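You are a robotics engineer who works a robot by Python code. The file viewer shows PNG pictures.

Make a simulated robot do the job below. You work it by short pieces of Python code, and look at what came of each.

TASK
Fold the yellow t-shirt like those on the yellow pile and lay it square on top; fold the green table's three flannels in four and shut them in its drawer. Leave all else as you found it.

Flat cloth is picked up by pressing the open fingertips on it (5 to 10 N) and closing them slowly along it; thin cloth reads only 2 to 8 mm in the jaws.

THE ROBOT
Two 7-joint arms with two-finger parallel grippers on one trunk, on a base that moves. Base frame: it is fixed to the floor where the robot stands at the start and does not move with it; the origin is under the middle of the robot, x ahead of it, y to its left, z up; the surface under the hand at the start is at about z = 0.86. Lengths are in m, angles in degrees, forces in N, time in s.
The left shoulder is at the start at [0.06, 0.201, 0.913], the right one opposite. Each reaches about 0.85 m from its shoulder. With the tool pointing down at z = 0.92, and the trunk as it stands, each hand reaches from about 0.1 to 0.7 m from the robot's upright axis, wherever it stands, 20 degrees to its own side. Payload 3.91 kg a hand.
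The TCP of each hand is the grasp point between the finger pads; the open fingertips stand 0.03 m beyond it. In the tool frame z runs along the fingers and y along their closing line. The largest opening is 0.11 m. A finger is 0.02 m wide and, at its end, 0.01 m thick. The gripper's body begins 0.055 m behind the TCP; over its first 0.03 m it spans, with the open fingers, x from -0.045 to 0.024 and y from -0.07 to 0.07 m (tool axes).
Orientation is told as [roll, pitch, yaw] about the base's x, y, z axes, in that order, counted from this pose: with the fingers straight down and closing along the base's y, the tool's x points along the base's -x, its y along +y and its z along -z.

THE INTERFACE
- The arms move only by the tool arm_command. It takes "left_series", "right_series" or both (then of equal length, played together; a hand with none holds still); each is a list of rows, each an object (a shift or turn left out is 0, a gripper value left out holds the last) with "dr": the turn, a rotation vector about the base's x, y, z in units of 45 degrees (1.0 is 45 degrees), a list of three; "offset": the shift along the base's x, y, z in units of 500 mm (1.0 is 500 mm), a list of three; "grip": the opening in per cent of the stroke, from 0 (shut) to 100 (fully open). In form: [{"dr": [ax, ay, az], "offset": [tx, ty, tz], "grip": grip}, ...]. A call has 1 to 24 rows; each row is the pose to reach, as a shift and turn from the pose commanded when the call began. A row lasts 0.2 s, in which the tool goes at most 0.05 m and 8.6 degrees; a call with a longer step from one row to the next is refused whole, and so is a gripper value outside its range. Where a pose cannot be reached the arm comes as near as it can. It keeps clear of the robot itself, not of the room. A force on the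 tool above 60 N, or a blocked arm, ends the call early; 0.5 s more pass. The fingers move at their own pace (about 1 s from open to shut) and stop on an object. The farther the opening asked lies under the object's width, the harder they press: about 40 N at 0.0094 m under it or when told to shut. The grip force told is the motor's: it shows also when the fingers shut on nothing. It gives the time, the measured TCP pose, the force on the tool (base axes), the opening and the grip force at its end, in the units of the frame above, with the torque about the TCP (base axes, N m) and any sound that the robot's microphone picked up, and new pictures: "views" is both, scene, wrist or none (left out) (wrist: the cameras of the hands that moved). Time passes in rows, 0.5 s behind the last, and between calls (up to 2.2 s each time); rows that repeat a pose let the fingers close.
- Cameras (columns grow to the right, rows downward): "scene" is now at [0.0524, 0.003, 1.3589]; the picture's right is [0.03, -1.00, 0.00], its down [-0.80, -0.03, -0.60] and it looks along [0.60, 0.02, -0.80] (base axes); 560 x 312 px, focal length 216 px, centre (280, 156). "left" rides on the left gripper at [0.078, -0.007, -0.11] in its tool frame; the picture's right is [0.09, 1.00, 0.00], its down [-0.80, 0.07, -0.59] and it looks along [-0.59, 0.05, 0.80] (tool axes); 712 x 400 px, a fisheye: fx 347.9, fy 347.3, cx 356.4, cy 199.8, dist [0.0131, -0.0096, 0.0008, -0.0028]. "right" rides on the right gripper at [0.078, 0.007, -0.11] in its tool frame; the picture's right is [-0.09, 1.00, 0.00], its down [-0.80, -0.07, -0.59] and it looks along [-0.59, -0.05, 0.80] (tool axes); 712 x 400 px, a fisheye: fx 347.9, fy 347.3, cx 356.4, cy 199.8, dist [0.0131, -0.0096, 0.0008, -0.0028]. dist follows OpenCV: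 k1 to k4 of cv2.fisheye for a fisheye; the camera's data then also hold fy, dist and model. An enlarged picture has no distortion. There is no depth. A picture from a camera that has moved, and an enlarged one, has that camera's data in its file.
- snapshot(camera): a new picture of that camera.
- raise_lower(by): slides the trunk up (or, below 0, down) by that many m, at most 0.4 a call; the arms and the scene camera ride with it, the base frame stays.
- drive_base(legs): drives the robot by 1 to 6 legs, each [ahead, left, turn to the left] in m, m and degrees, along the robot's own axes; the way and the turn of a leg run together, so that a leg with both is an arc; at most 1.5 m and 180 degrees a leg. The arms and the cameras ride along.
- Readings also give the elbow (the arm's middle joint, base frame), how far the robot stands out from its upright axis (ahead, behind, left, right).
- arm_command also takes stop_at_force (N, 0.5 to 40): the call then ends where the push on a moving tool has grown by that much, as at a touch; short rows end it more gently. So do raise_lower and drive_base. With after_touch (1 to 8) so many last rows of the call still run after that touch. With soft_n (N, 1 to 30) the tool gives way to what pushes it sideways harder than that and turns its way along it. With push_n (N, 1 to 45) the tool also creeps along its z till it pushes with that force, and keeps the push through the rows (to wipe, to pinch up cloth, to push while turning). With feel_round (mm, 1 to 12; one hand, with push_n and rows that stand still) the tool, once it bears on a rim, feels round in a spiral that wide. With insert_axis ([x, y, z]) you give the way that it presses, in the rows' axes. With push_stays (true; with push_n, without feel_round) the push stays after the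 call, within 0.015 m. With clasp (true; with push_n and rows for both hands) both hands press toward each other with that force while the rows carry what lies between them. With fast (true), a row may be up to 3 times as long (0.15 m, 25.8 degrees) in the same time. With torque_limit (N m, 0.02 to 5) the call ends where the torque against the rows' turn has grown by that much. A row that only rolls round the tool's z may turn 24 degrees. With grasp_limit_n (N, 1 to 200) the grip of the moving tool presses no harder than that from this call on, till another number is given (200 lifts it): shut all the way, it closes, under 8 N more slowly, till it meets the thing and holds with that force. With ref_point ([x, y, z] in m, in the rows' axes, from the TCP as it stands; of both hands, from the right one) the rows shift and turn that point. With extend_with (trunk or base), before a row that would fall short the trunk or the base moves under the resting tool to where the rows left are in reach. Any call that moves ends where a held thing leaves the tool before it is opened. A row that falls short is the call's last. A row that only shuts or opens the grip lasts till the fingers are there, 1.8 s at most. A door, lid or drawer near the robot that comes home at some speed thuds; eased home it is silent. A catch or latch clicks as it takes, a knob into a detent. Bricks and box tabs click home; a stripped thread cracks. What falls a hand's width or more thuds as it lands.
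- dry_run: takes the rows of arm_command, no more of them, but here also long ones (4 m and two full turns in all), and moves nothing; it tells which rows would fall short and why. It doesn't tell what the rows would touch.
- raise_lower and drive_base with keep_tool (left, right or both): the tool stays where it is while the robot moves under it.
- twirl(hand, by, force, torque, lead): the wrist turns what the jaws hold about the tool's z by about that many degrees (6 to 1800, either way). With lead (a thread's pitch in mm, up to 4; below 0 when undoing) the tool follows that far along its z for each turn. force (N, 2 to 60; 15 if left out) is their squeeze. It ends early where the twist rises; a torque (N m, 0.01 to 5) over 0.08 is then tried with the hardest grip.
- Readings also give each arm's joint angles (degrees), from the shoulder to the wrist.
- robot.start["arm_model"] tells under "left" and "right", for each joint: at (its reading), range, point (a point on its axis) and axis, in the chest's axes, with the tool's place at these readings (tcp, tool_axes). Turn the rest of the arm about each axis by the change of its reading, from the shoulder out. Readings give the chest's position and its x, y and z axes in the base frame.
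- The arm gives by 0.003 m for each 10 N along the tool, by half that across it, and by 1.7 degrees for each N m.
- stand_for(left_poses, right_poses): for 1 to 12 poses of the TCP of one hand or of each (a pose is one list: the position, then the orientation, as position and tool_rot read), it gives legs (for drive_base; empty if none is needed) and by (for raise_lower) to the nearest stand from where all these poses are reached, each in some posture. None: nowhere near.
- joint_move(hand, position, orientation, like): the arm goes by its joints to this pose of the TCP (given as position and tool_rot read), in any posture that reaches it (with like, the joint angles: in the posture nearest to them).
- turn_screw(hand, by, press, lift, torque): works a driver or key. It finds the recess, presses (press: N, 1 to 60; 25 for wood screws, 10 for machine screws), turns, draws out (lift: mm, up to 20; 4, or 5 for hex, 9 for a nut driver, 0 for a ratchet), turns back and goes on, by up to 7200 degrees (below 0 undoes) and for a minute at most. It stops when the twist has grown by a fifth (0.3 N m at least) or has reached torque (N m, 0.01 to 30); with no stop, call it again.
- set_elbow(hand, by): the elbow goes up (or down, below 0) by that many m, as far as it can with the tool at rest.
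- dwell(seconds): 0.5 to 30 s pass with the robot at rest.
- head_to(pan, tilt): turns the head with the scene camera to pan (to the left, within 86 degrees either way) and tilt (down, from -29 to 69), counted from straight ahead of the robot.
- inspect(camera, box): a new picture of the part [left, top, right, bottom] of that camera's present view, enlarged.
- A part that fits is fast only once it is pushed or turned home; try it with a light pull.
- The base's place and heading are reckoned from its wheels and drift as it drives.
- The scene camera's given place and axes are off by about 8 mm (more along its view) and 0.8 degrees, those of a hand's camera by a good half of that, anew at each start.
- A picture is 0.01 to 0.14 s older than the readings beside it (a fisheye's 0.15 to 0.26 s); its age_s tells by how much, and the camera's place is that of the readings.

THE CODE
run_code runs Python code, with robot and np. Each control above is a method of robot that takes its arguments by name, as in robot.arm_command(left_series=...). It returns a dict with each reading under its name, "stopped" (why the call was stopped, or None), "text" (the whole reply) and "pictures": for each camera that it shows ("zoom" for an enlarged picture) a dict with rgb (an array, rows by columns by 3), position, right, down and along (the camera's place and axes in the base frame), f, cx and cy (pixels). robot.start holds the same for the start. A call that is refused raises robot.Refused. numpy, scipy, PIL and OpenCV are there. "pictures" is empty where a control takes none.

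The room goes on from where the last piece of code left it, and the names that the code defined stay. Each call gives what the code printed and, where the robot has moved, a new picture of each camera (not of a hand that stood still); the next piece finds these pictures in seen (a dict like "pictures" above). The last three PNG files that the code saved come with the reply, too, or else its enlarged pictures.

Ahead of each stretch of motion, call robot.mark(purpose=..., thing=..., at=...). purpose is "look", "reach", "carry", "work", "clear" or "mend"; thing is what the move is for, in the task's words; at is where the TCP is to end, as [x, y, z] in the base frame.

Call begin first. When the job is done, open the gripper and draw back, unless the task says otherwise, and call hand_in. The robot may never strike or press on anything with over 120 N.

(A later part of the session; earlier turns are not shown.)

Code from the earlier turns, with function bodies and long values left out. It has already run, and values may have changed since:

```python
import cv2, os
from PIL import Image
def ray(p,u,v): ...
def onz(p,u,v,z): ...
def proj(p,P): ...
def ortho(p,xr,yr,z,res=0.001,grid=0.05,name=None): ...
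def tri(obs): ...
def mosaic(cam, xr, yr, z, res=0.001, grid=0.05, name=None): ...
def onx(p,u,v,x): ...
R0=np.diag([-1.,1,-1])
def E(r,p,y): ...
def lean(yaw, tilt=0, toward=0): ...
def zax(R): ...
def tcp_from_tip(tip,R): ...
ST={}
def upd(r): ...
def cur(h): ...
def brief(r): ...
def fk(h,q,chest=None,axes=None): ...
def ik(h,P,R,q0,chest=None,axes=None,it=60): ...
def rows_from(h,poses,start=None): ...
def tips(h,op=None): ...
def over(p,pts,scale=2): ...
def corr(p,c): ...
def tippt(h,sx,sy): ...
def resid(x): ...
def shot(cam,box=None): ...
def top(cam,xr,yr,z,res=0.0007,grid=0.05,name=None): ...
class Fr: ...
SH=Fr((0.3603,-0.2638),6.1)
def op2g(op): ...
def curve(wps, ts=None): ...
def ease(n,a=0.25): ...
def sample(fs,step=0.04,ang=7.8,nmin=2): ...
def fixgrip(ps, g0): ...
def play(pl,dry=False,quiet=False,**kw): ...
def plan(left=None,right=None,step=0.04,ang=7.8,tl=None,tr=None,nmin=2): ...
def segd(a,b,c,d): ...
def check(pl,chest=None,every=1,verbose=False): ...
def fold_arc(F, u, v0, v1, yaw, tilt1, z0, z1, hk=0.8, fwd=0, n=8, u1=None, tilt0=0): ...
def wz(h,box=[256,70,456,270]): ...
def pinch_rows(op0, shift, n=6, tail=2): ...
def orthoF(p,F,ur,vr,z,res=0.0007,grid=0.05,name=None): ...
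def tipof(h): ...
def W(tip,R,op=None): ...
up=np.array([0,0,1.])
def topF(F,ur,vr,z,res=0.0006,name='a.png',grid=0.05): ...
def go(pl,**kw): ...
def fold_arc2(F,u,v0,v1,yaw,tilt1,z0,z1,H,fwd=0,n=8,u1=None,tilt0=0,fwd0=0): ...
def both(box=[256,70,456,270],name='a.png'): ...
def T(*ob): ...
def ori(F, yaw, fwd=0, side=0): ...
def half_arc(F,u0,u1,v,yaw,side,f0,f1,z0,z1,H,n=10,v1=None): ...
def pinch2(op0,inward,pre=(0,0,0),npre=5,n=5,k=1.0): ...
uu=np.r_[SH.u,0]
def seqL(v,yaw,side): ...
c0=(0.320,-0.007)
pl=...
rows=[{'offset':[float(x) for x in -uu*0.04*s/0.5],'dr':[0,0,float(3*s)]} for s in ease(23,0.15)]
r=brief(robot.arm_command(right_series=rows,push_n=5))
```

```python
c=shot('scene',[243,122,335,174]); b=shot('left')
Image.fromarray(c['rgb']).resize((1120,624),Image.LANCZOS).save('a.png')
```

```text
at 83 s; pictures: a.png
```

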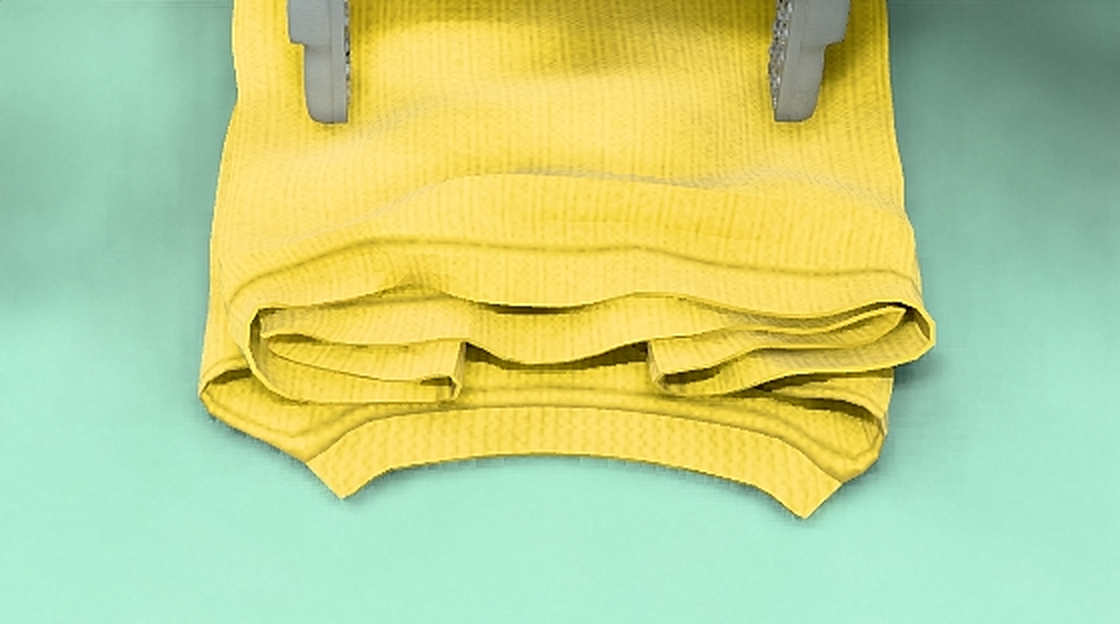

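```python
for n,(u,v,z) in dict(hemTopL=(300,305,.888),hemTopR=(860,308,.888),hemLowL=(330,402,.874),hemLowR=(800,375,.876),shL=(215,415,.863),shR=(875,465,.863),colL=(345,498,.862),colR=(805,517,.862),hL=(245,340,.882),hR=(935,335,.882),sL=(200,392,.868),sR=(887,430,.868)).items(): print(n,SH.inv(onz(c,u/2,v/2,z)))
def edge_pose(F,uin,v,zin,op,th,yaw,side):
    t=np.radians(th)
    return W(F(uin-op/2*np.cos(t),v,zin-op/2*np.sin(t)),ori(F,yaw,th,side),op)
UIN=0.200; vL=0.060; vR=-0.066
gl=edge_pose(SH,UIN-0.003,vL,0.888,0.064,9,-90,-8); gr=edge_pose(SH,UIN-0.003,vR,0.888,0.064,9,90,8)
pR,Rr=cur('right')
pl=plan(left=[W(SH(0.16,0.14,0.95),ori(SH,-45,2,-2),0.04),(gl[0]+[-0.004,0.012,0.035],ori(SH,-84,8,-8),gl[2]),gl],
        right=[(pR+[0,0,0.035],Rr,100),(gr[0]+[0.004,-0.008,0.04],ori(SH,100,8,7),gr[2]),gr],tl=[0,0.25,0.8,1],tr=[0,0.14,0.84,1],step=0.045)
check(pl)
robot.mark(purpose='reach',thing='yellow t-shirt: neck-end corners of the packet',at=list(map(float,gr[0])))
r=go(pl)
a,b=both([206,20,506,320])
```

```text
hemTopL [0.1826 0.0584]
hemTopR [ 0.1809 -0.0736]
hemLowL [0.1645 0.0515]
hemLowR [ 0.1703 -0.0598]
shL [0.1692 0.0795]
shR [ 0.1533 -0.0775]
colL [0.1452 0.048 ]
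colR [ 0.1391 -0.0597]
hL [0.1769 0.0715]
hR [ 0.1774 -0.0918]
sL [0.1723 0.0829]
sR [ 0.1599 -0.0804]
n 19 L err/top/ext [0.0002 1.1947 0.4623] R [0.0002 1.1749 0.5515] arm gap 0.15383462019201308
dry: every row is in reach
t 87.6 stopped None base [0.0949, -0.2616, 5.2] chest z 0.9125
  left [0.5132, -0.1833, 0.9125] [9.2, -7.9, -84.9] F [0.1, 0.1, 0.3] open 0.0646 gf 0.0 elb [0.338, 0.121, 1.115] q [20.2, 43.7, 75.3, 102.1, -58.3, 79.2, -19.9]
  right [0.527, -0.3169, 0.9103] [-8.7, -7.9, 97.1] F [0.0, -0.3, 0.4] open 0.0663 gf 0.1 elb [0.278, -0.54, 1.223] q [-12.1, 17.5, 13.4, 104.5, -21.8, 57.5, -56.4]
  > left joints allow a turn about the tool's z of: [160.0, -210.0]
  > right joints allow a turn about the tool's z of: [300.0, -150.0]
at 88 s; pictures: scene, right, left, a.png
```

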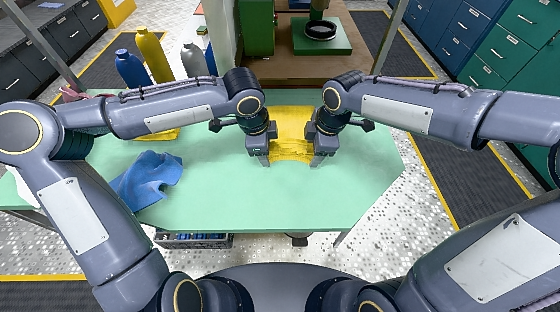

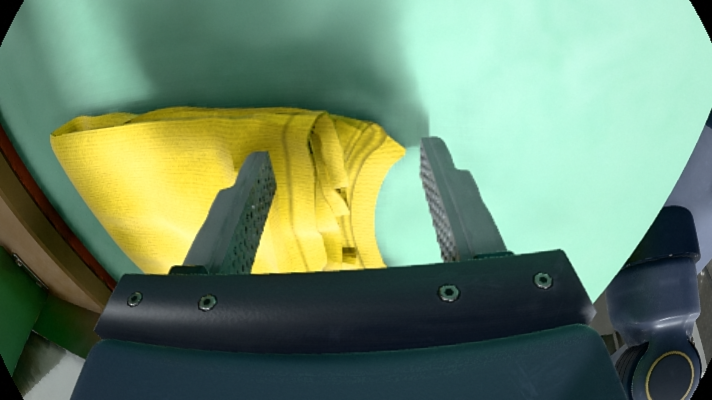

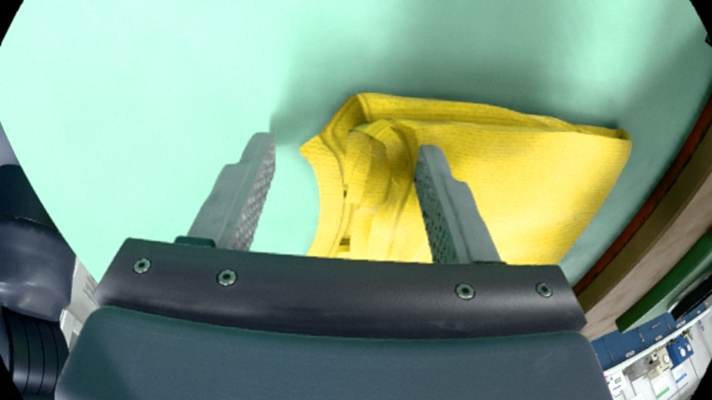

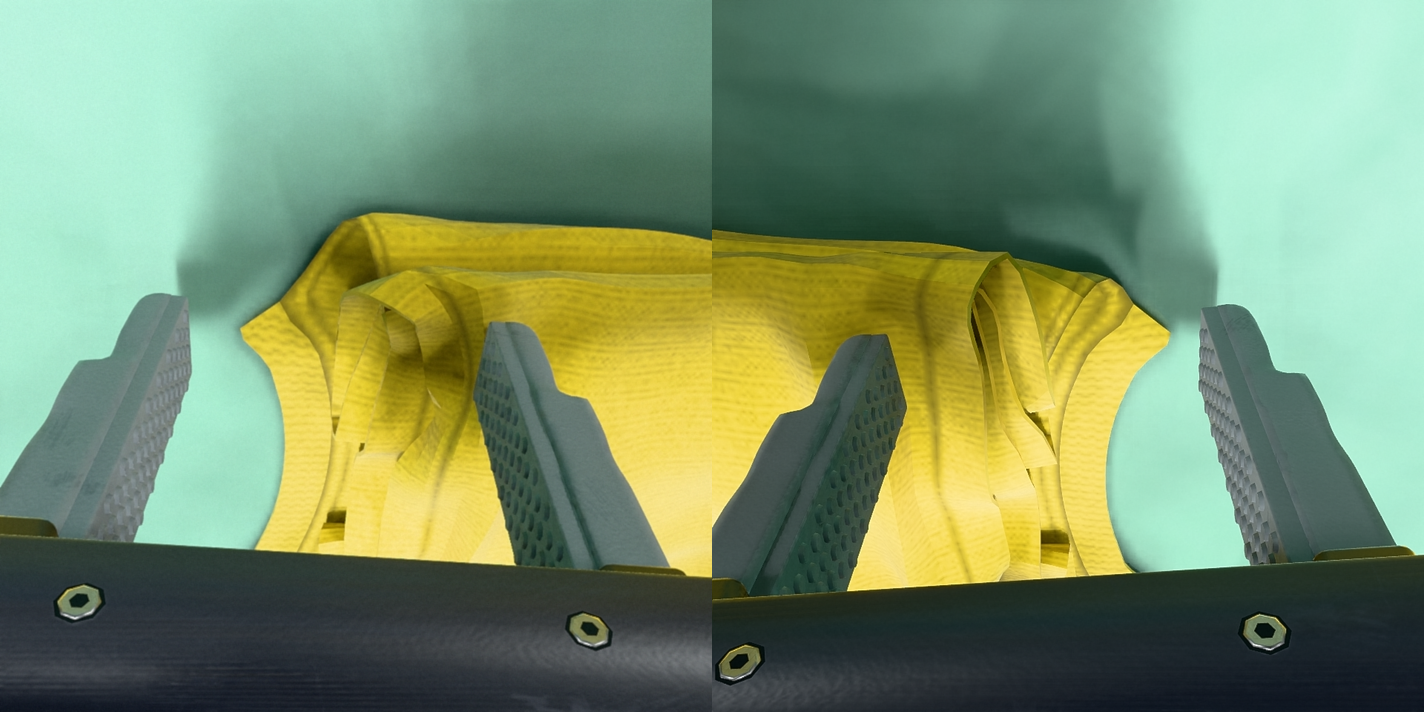

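```python
robot.mark(purpose='work',thing='yellow t-shirt: pinch the packet at its neck end',at=list(map(float,SH(0.19,vR,0.9))))
def off(v): return [float(x) for x in np.array(v)/0.5]
r=brief(robot.arm_command(left_series=[{'offset':off(0.005*uu-0.003*up)}]+[{'offset':off(0.005*uu-0.007*up)}]*6,right_series=[{'offset':off(-0.003*up)}]+[{'offset':off(-0.006*up)}]*6,push_n=7))
def inner(h):
    p,R=cur(h); T_=R.as_matrix()@R0; y=T_[:,1]*np.sign(T_[:,1]@uu); return p+0.03*T_[:,2]+y*ST[h+'_opening']/2, p+0.03*T_[:,2]-y*ST[h+'_opening']/2
for h in('left','right'): print(h,[(SH.inv(x),x[2]) for x in inner(h)])
a,b=both([206,20,506,320])
```

```text
t 89.1 stopped None base [0.0949, -0.2616, 5.2] chest z 0.9126
  left [0.52, -0.1839, 0.897] [9.1, -8.0, -84.8] F [0.6, 0.8, 7.4] open 0.0643 gf 0.1 elb [0.345, 0.12, 1.108] q [19.8, 45.3, 73.2, 102.2, -60.0, 77.5, -19.9]
  right [0.5279, -0.3156, 0.8973] [-8.3, -7.8, 97.1] F [-1.4, -0.8, 7.0] open 0.0663 gf 0.3 elb [0.285, -0.537, 1.221] q [-11.8, 18.9, 13.0, 105.3, -22.4, 55.7, -56.0]
  > left joints allow a turn about the tool's z of: [160.0, -210.0]
  > right joints allow a turn about the tool's z of: [300.0, -150.0]
left [(array([0.2037, 0.0585]), np.float64(0.8727011662108847)), (array([0.1402, 0.0581]), np.float64(0.862630571981516))]
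right [(array([ 0.1982, -0.0653]), np.float64(0.872630016546046)), (array([ 0.1326, -0.0651]), np.float64(0.863147751137301))]
at 89 s; pictures: scene, right, left, a.png
```

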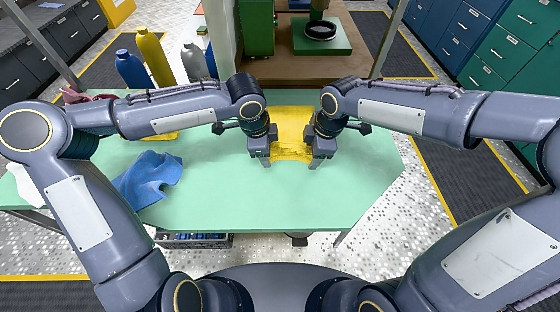

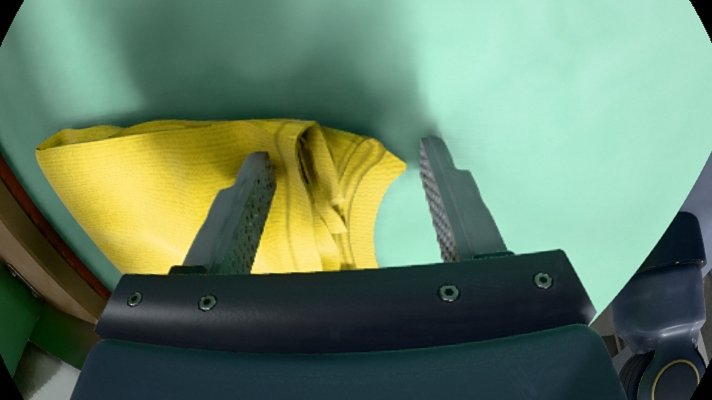

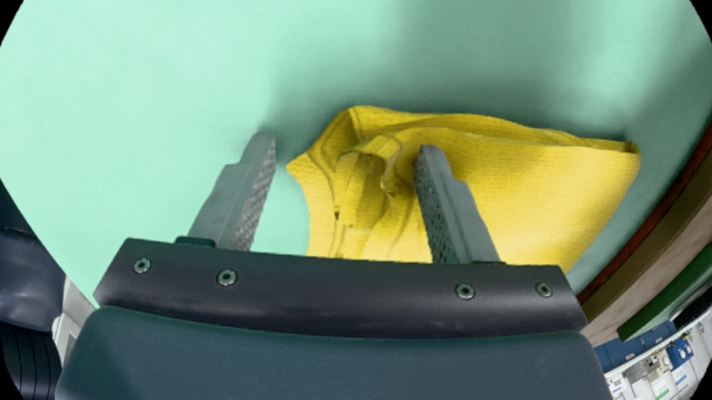

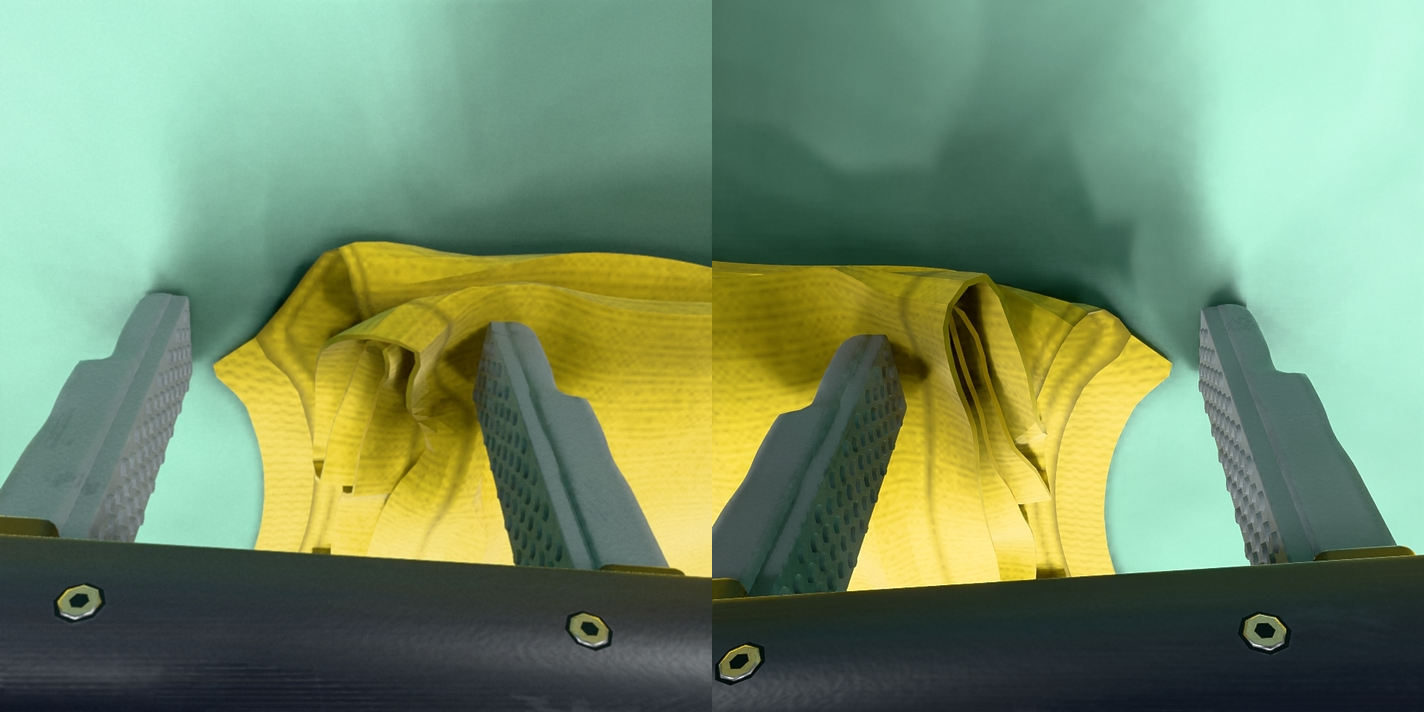

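```python
def scoop(h,F,yaw,side,th0,hgt=0.0105,thmax=22,n=11,opend=0.016,final=0.011):
    pin=inner(h)[0]; uv=F.inv(pin); op0=ST[h+'_opening']
    ops=np.linspace(op0,opend,n)[1:]; ps=[]; prev=op0
    base=edge_pose(F,uv[0],uv[1],pin[2],op0,th0,yaw,side)
    for o in list(ops)+[0,0,0]:
        e=max((o+prev)/2,final) if o>0 else max(prev*0.8,final)
        th=min(thmax,max(th0,np.degrees(np.arcsin(min(1,hgt/(e+0.005))))))
        p,R,_=edge_pose(F,uv[0],uv[1],pin[2],e,th,yaw,side); ps.append((p,R,op2g(o))); prev=o
    return rows_from(h,ps,(base[0],base[1]))
r=brief(robot.arm_command(left_series=scoop('left',SH,-90,-8,9),right_series=scoop('right',SH,90,8,8.5),push_n=7))
for h in('left','right'): print(h,[(SH.inv(x),x[2]) for x in inner(h)])
a,b=both([206,20,506,320])
```

```text
t 92.0 stopped None base [0.095, -0.2616, 5.2] chest z 0.9126
  left [0.5403, -0.1818, 0.8958] [22.3, -7.3, -86.7] F [-1.5, 0.1, 4.4] open 0.0068 gf 4.8 elb [0.331, 0.119, 1.123] q [19.8, 41.8, 70.8, 107.9, -71.2, 68.9, -15.1]
  right [0.5497, -0.3124, 0.8968] [-22.3, -7.7, 99.0] F [-1.1, 0.4, 5.5] open 0.0071 gf 35.5 elb [0.271, -0.539, 1.226] q [-14.4, 16.4, 10.5, 111.4, -33.3, 40.9, -48.8]
  > left joints allow a turn about the tool's z of: [160.0, -200.0]
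  > right joints allow a turn about the tool's z of: [300.0, -130.0]
left [(array([0.202 , 0.0583]), np.float64(0.8695483822129532)), (array([0.1957, 0.0583]), np.float64(0.8669889951132183))]
right [(array([ 0.1976, -0.0642]), np.float64(0.8706289044968855)), (array([ 0.1911, -0.0641]), np.float64(0.8679590582751223))]
at 92 s; pictures: scene, right, left, a.png
```

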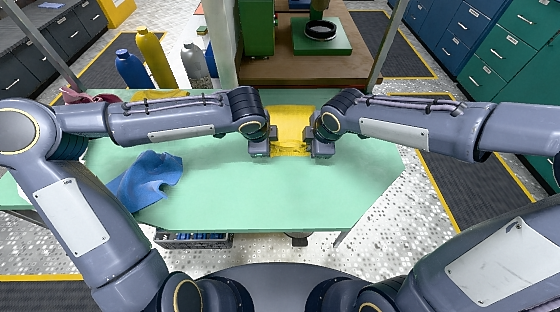

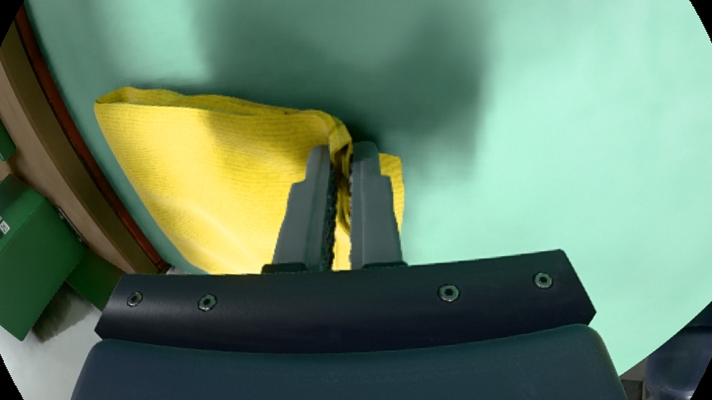

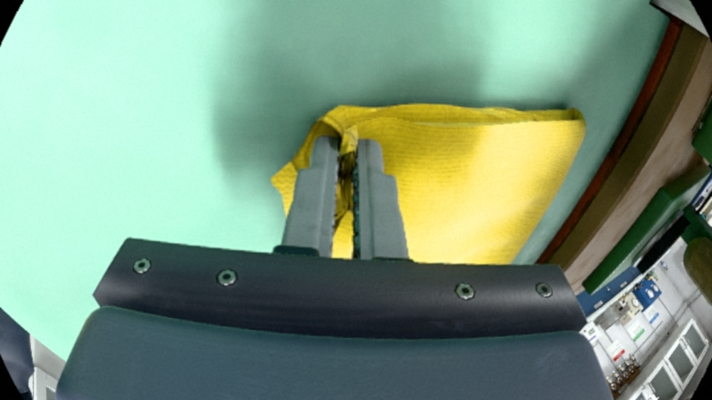

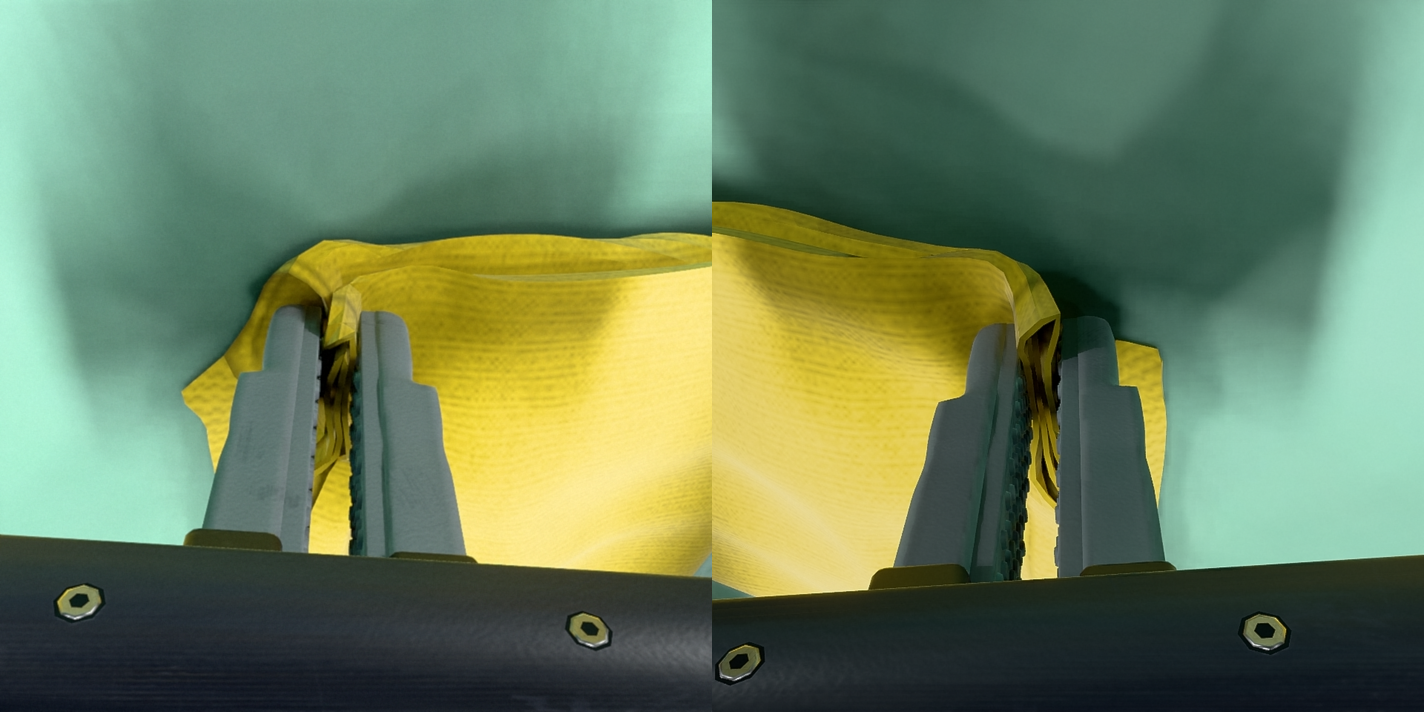

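```python
a,b=both([276,100,416,240],'b.png'); c=shot('scene',[243,122,335,174]); Image.fromarray(c['rgb']).resize((1120,624),Image.LANCZOS).save('a.png')
```

```text
at 92 s; pictures: b.png, a.png
```

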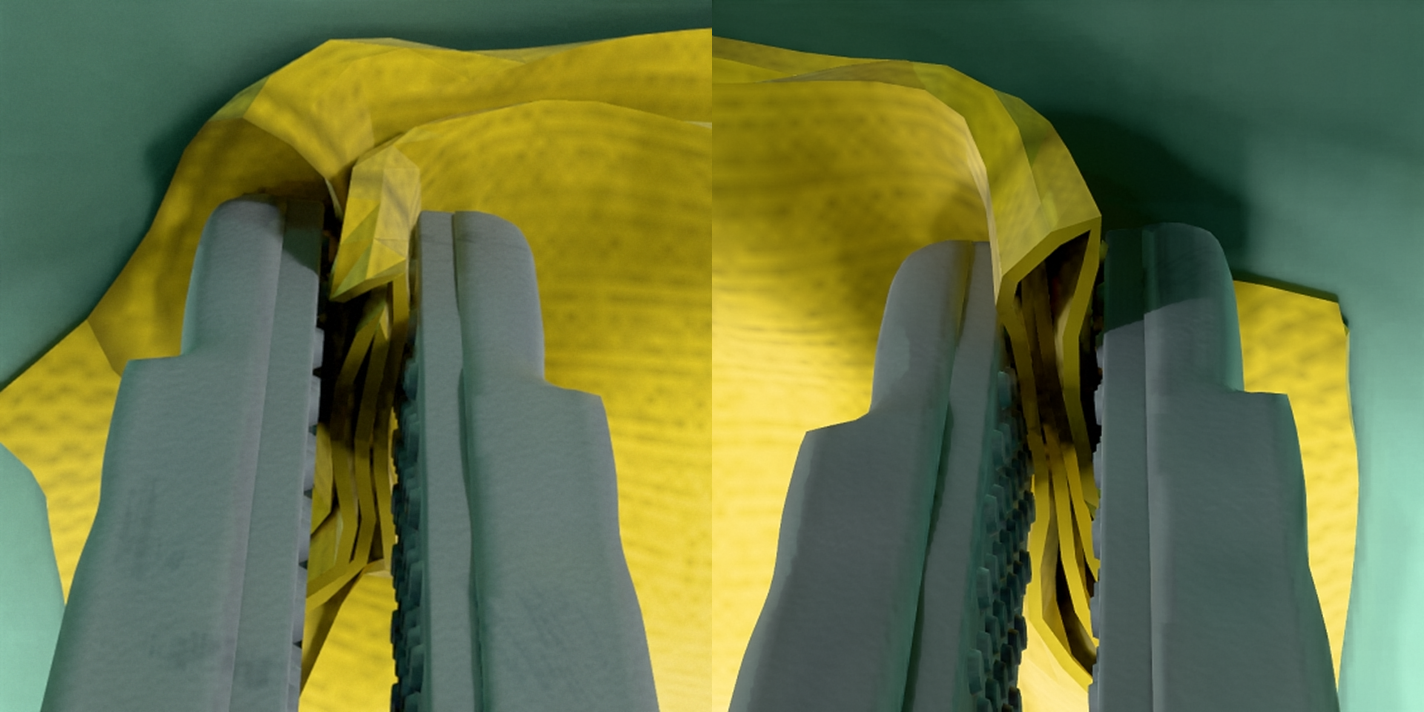

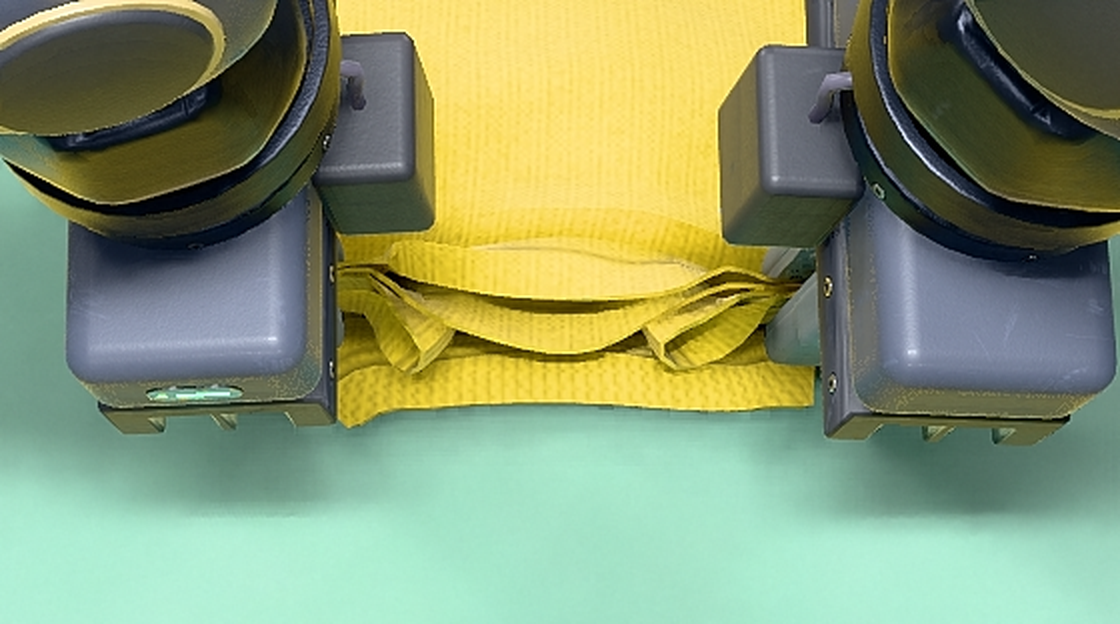

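```python
tL=SH.inv(tipof('left'));tR=SH.inv(tipof('right'));print(tL,tR)
pl=plan(left=[W(SH(tL[0]+0.008,tL[1],0.91),ori(SH,-90,26,-8))],right=[W(SH(tR[0]+0.008,tR[1],0.91),ori(SH,90,26,8))],step=0.012)
robot.mark(purpose='carry',thing='yellow t-shirt',at=list(map(float,pl['left'][-1][0])))
r=go(pl)
a,b=both([206,20,506,320],'b.png'); c=shot('scene',[230,105,350,174]); Image.fromarray(c['rgb']).resize((1120,624),Image.LANCZOS).save('a.png')
```

```text
[0.1989 0.0583] [ 0.1943 -0.0642]
dry: every row is in reach
t 93.6 stopped None base [0.095, -0.2616, 5.2] chest z 0.9125
  left [0.5475, -0.1814, 0.9355] [25.9, -7.2, -87.5] F [-0.4, 0.3, -0.4] open 0.0044 gf 39.3 elb [0.315, 0.116, 1.139] q [19.4, 38.0, 73.0, 105.1, -69.4, 70.2, -17.9]
  right [0.5556, -0.3123, 0.9351] [-26.1, -6.9, 99.7] F [-0.2, -0.2, -0.1] open 0.0068 gf 33.8 elb [0.252, -0.545, 1.229] q [-15.9, 13.0, 11.4, 108.9, -33.9, 44.2, -49.1]
  > left joints allow a turn about the tool's z of: [160.0, -200.0]
  > right joints allow a turn about the tool's z of: [230.0, -130.0]
at 94 s; pictures: scene, right, left, b.png, a.png
```

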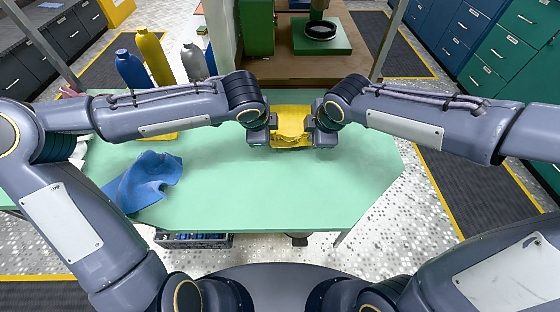

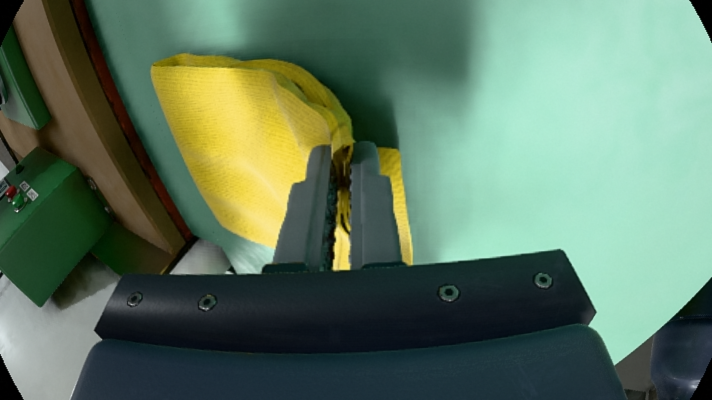

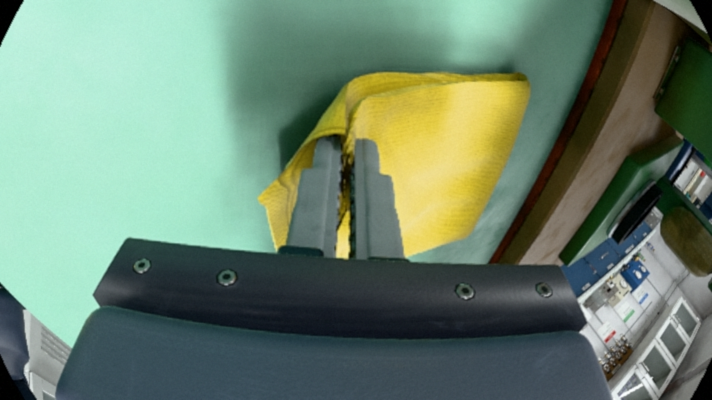

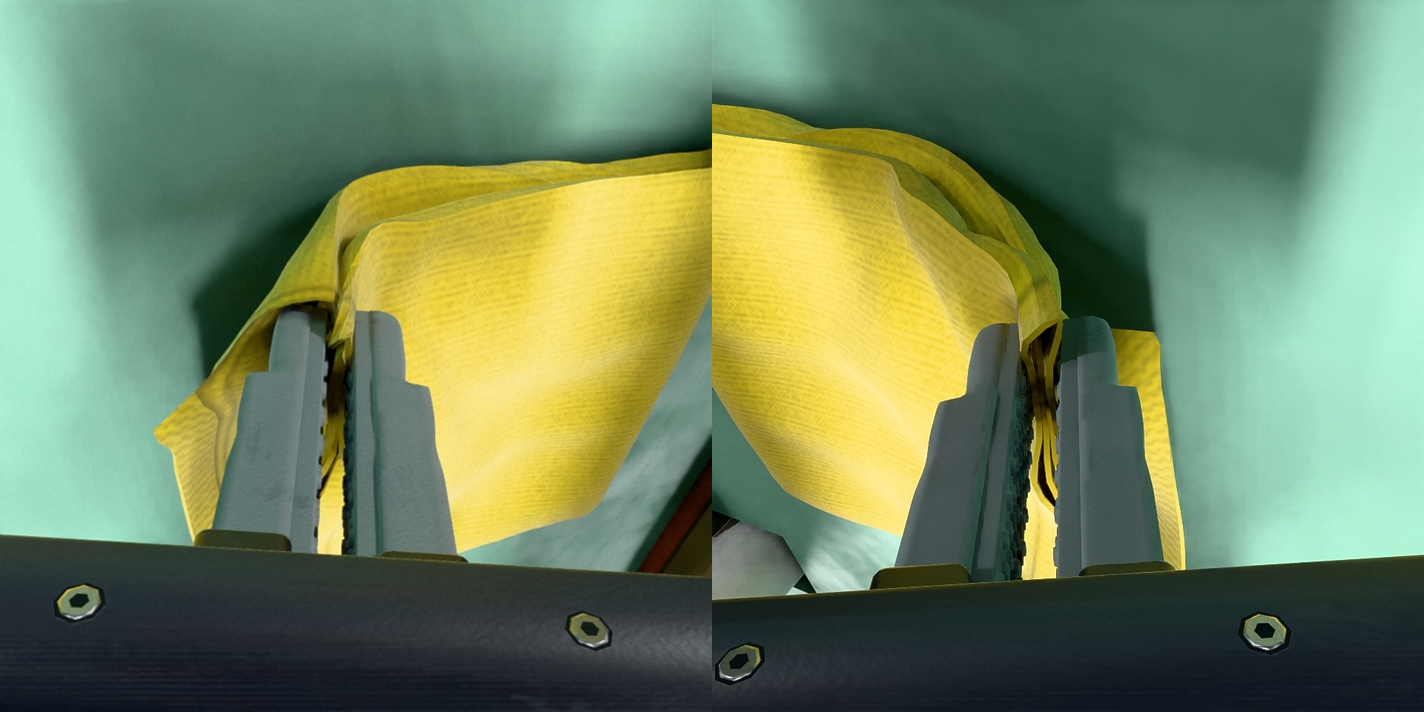

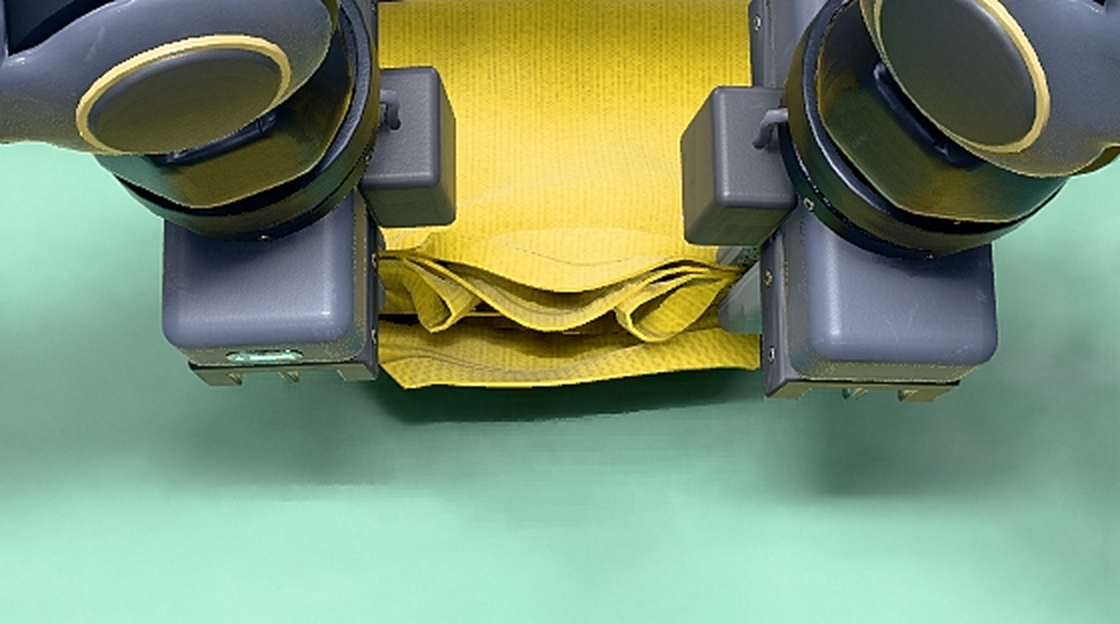

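```python
vL,vR=tL[1],tR[1]
pl=plan(left=[W(SH(0.225,vL,1.0),ori(SH,-90,42,-8)),W(SH(0.238,vL,1.092),ori(SH,-90,58,-8))],right=[W(SH(0.2205,vR,1.0),ori(SH,90,42,8)),W(SH(0.2335,vR,1.092),ori(SH,90,58,8))],step=0.022,ang=5)
check(pl,verbose=False)
robot.mark(purpose='carry',thing='yellow t-shirt',at=list(map(float,pl['left'][-1][0])))
r=go(pl)
a,b=both([156,0,556,400],'b.png'); c=shot('scene',[200,20,380,174]); Image.fromarray(c['rgb']).resize((1120,624),Image.LANCZOS).save('a.png')
```

```text
n 11 L err/top/ext [0.     1.2153 0.412 ] R [0.0001 1.2154 0.3972] arm gap 0.15037125725837605
dry: every row is in reach
t 96.3 stopped None base [0.095, -0.2616, 5.2] chest z 0.9135
  left [0.5657, -0.179, 1.1078] [58.3, -4.2, -90.9] F [-0.3, -0.2, -0.6] open 0.0044 gf 40.2 elb [0.236, 0.102, 1.194] q [21.1, 21.5, 81.0, 101.7, -82.6, 64.7, -17.5]
  right [0.5751, -0.3091, 1.1075] [-58.3, -4.4, 102.8] F [0.0, 0.5, -0.5] open 0.0065 gf 32.8 elb [0.182, -0.573, 1.231] q [-22.8, 0.2, 13.7, 105.0, -56.3, 39.5, -35.7]
  > left joints allow a turn about the tool's z of: [150.0, -190.0]
  > right joints allow a turn about the tool's z of: [200.0, -130.0]
at 97 s; pictures: scene, right, left, b.png, a.png
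```

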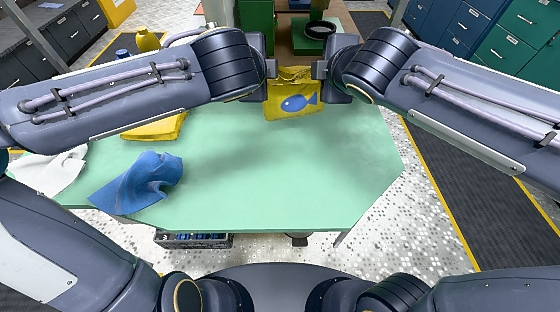

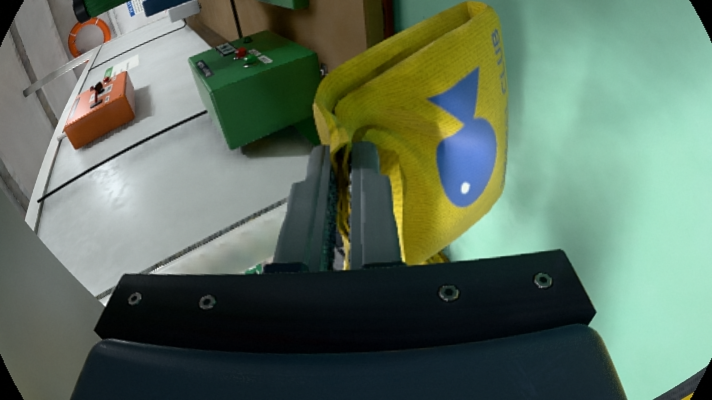

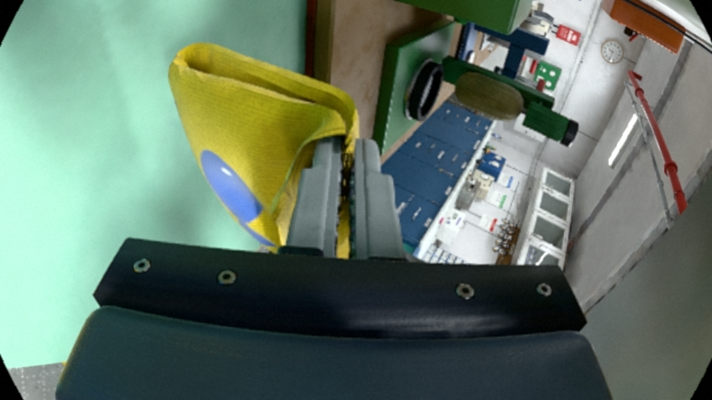

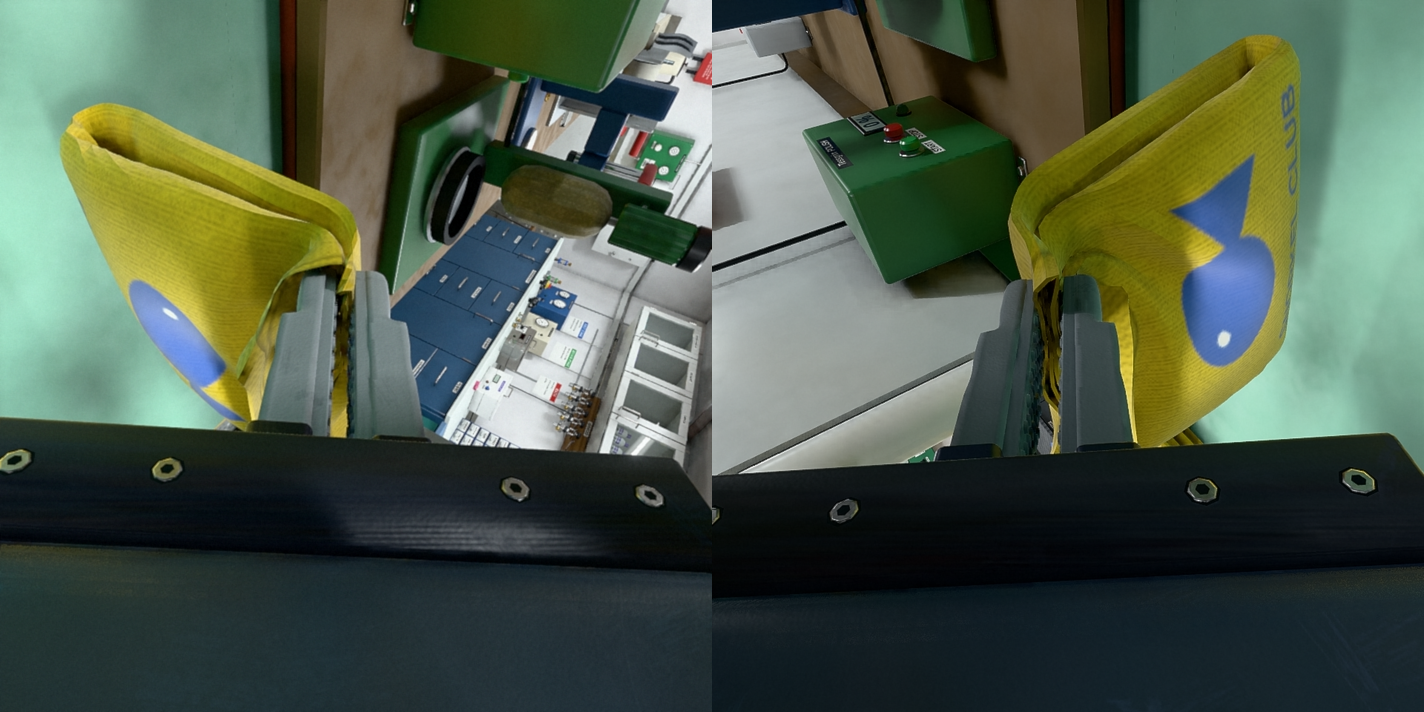

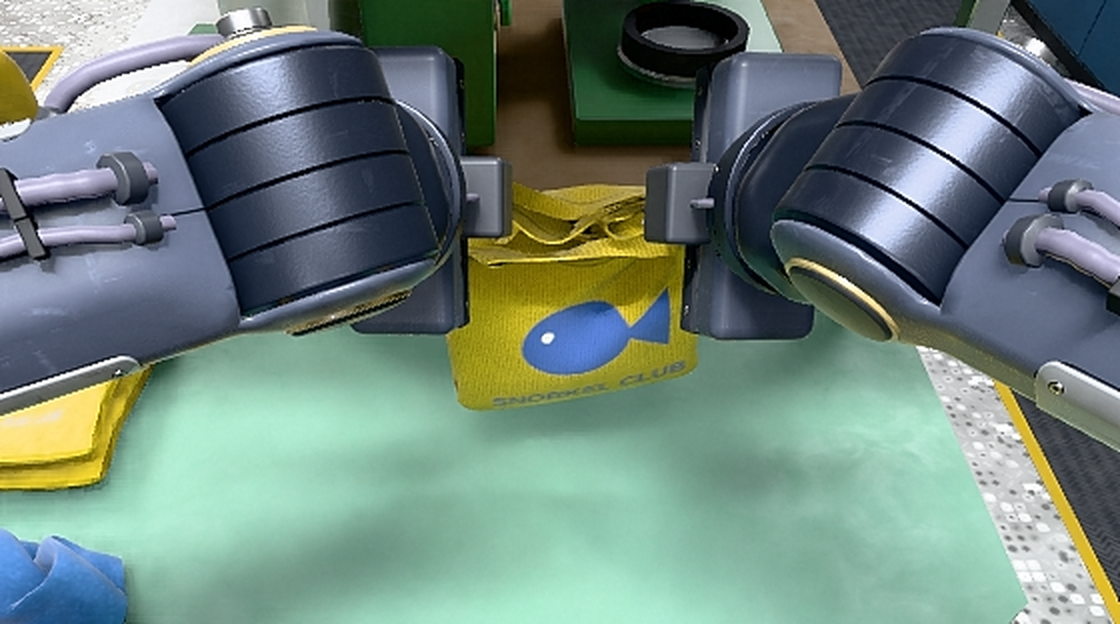

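```python
T((c,463/2,406/2),(a,68,130))
T((c,694/2,371/2),(b,1280-712,47))
T((c,547/2,338/2),(a,171,315),(b,1224-712,339))
T((c,668/2,288/2),(b,1253-712,155))
print(SH.inv(tipof('left')),tipof('left')[2],SH.inv(tipof('right')),tipof('right')[2])
print(SH.inv([0.649,0.194]),SH.inv([[0.560,0.092],[0.756,0.118],[0.737,0.298],[0.543,0.268]]))
print(SH.inv(onz(c,118/2,450/2,0.896)))
print(sorted(os.listdir('.'))[-12:])
```

```text
[0.2573 0.0615] 0.9237 [array([ 0.4, -0.6]), array([-2.5, -1.5])]
[ 0.276 -0.103] 0.9409 [array([-0.6, -1.4]), array([ 5.5, -2.8])]
[0.2342 0.0047] 1.0022 [array([-0.1, -0.2]), array([-2.9,  0.5]), array([-2.1, -0.7])]
[ 0.2437 -0.0781] 1.014 [array([ 5.3, 12.2]), array([-44.5,  20.6])]
[0.2384 0.0582] 1.0920781854504376 [ 0.234  -0.0637] 1.091782311322435
[0.3357 0.4245] [[0.2364 0.3326]
 [0.434  0.3376]
 [0.4343 0.5186]
 [0.2382 0.5094]]
[0.2408 0.3149]
['.link', '.mark', '.new', '.shown', 'a.png', 'b.png', 'c.png', 'now.json', 'pics', 'printed.txt']
at 97 s; pictures: none, as the robot has not moved
```

```python
robot.mark(purpose='carry',thing='yellow t-shirt to the yellow pile',at=list(map(float,SH(0.21,0.48,1.108))))
r=brief(robot.drive_base(legs=[[-0.003,0.425,0.9]]))
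a,b=both([156,0,556,400],'b.png'); c=shot('scene',[200,70,360,174]); Image.fromarray(c['rgb']).resize((1120,624),Image.LANCZOS).save('a.png')
```

```text
t 99.6 stopped None base [0.0497, 0.1468, 6.1] chest z 0.9135
  left [0.5207, 0.2424, 1.1073] [58.3, -4.2, -90.1] F [0.0, -0.6, -0.5] open 0.0044 gf 40.5 elb [0.187, 0.519, 1.194] q [21.2, 21.6, 81.0, 101.8, -82.5, 64.7, -17.5]
  right [0.532, 0.1121, 1.1077] [-58.3, -4.3, 103.6] F [-0.5, 0.6, -0.6] open 0.0065 gf 32.9 elb [0.143, -0.158, 1.231] q [-22.8, 0.2, 13.7, 105.0, -56.3, 39.5, -35.7]
at 100 s; pictures: scene, right, left, b.png, a.png
```

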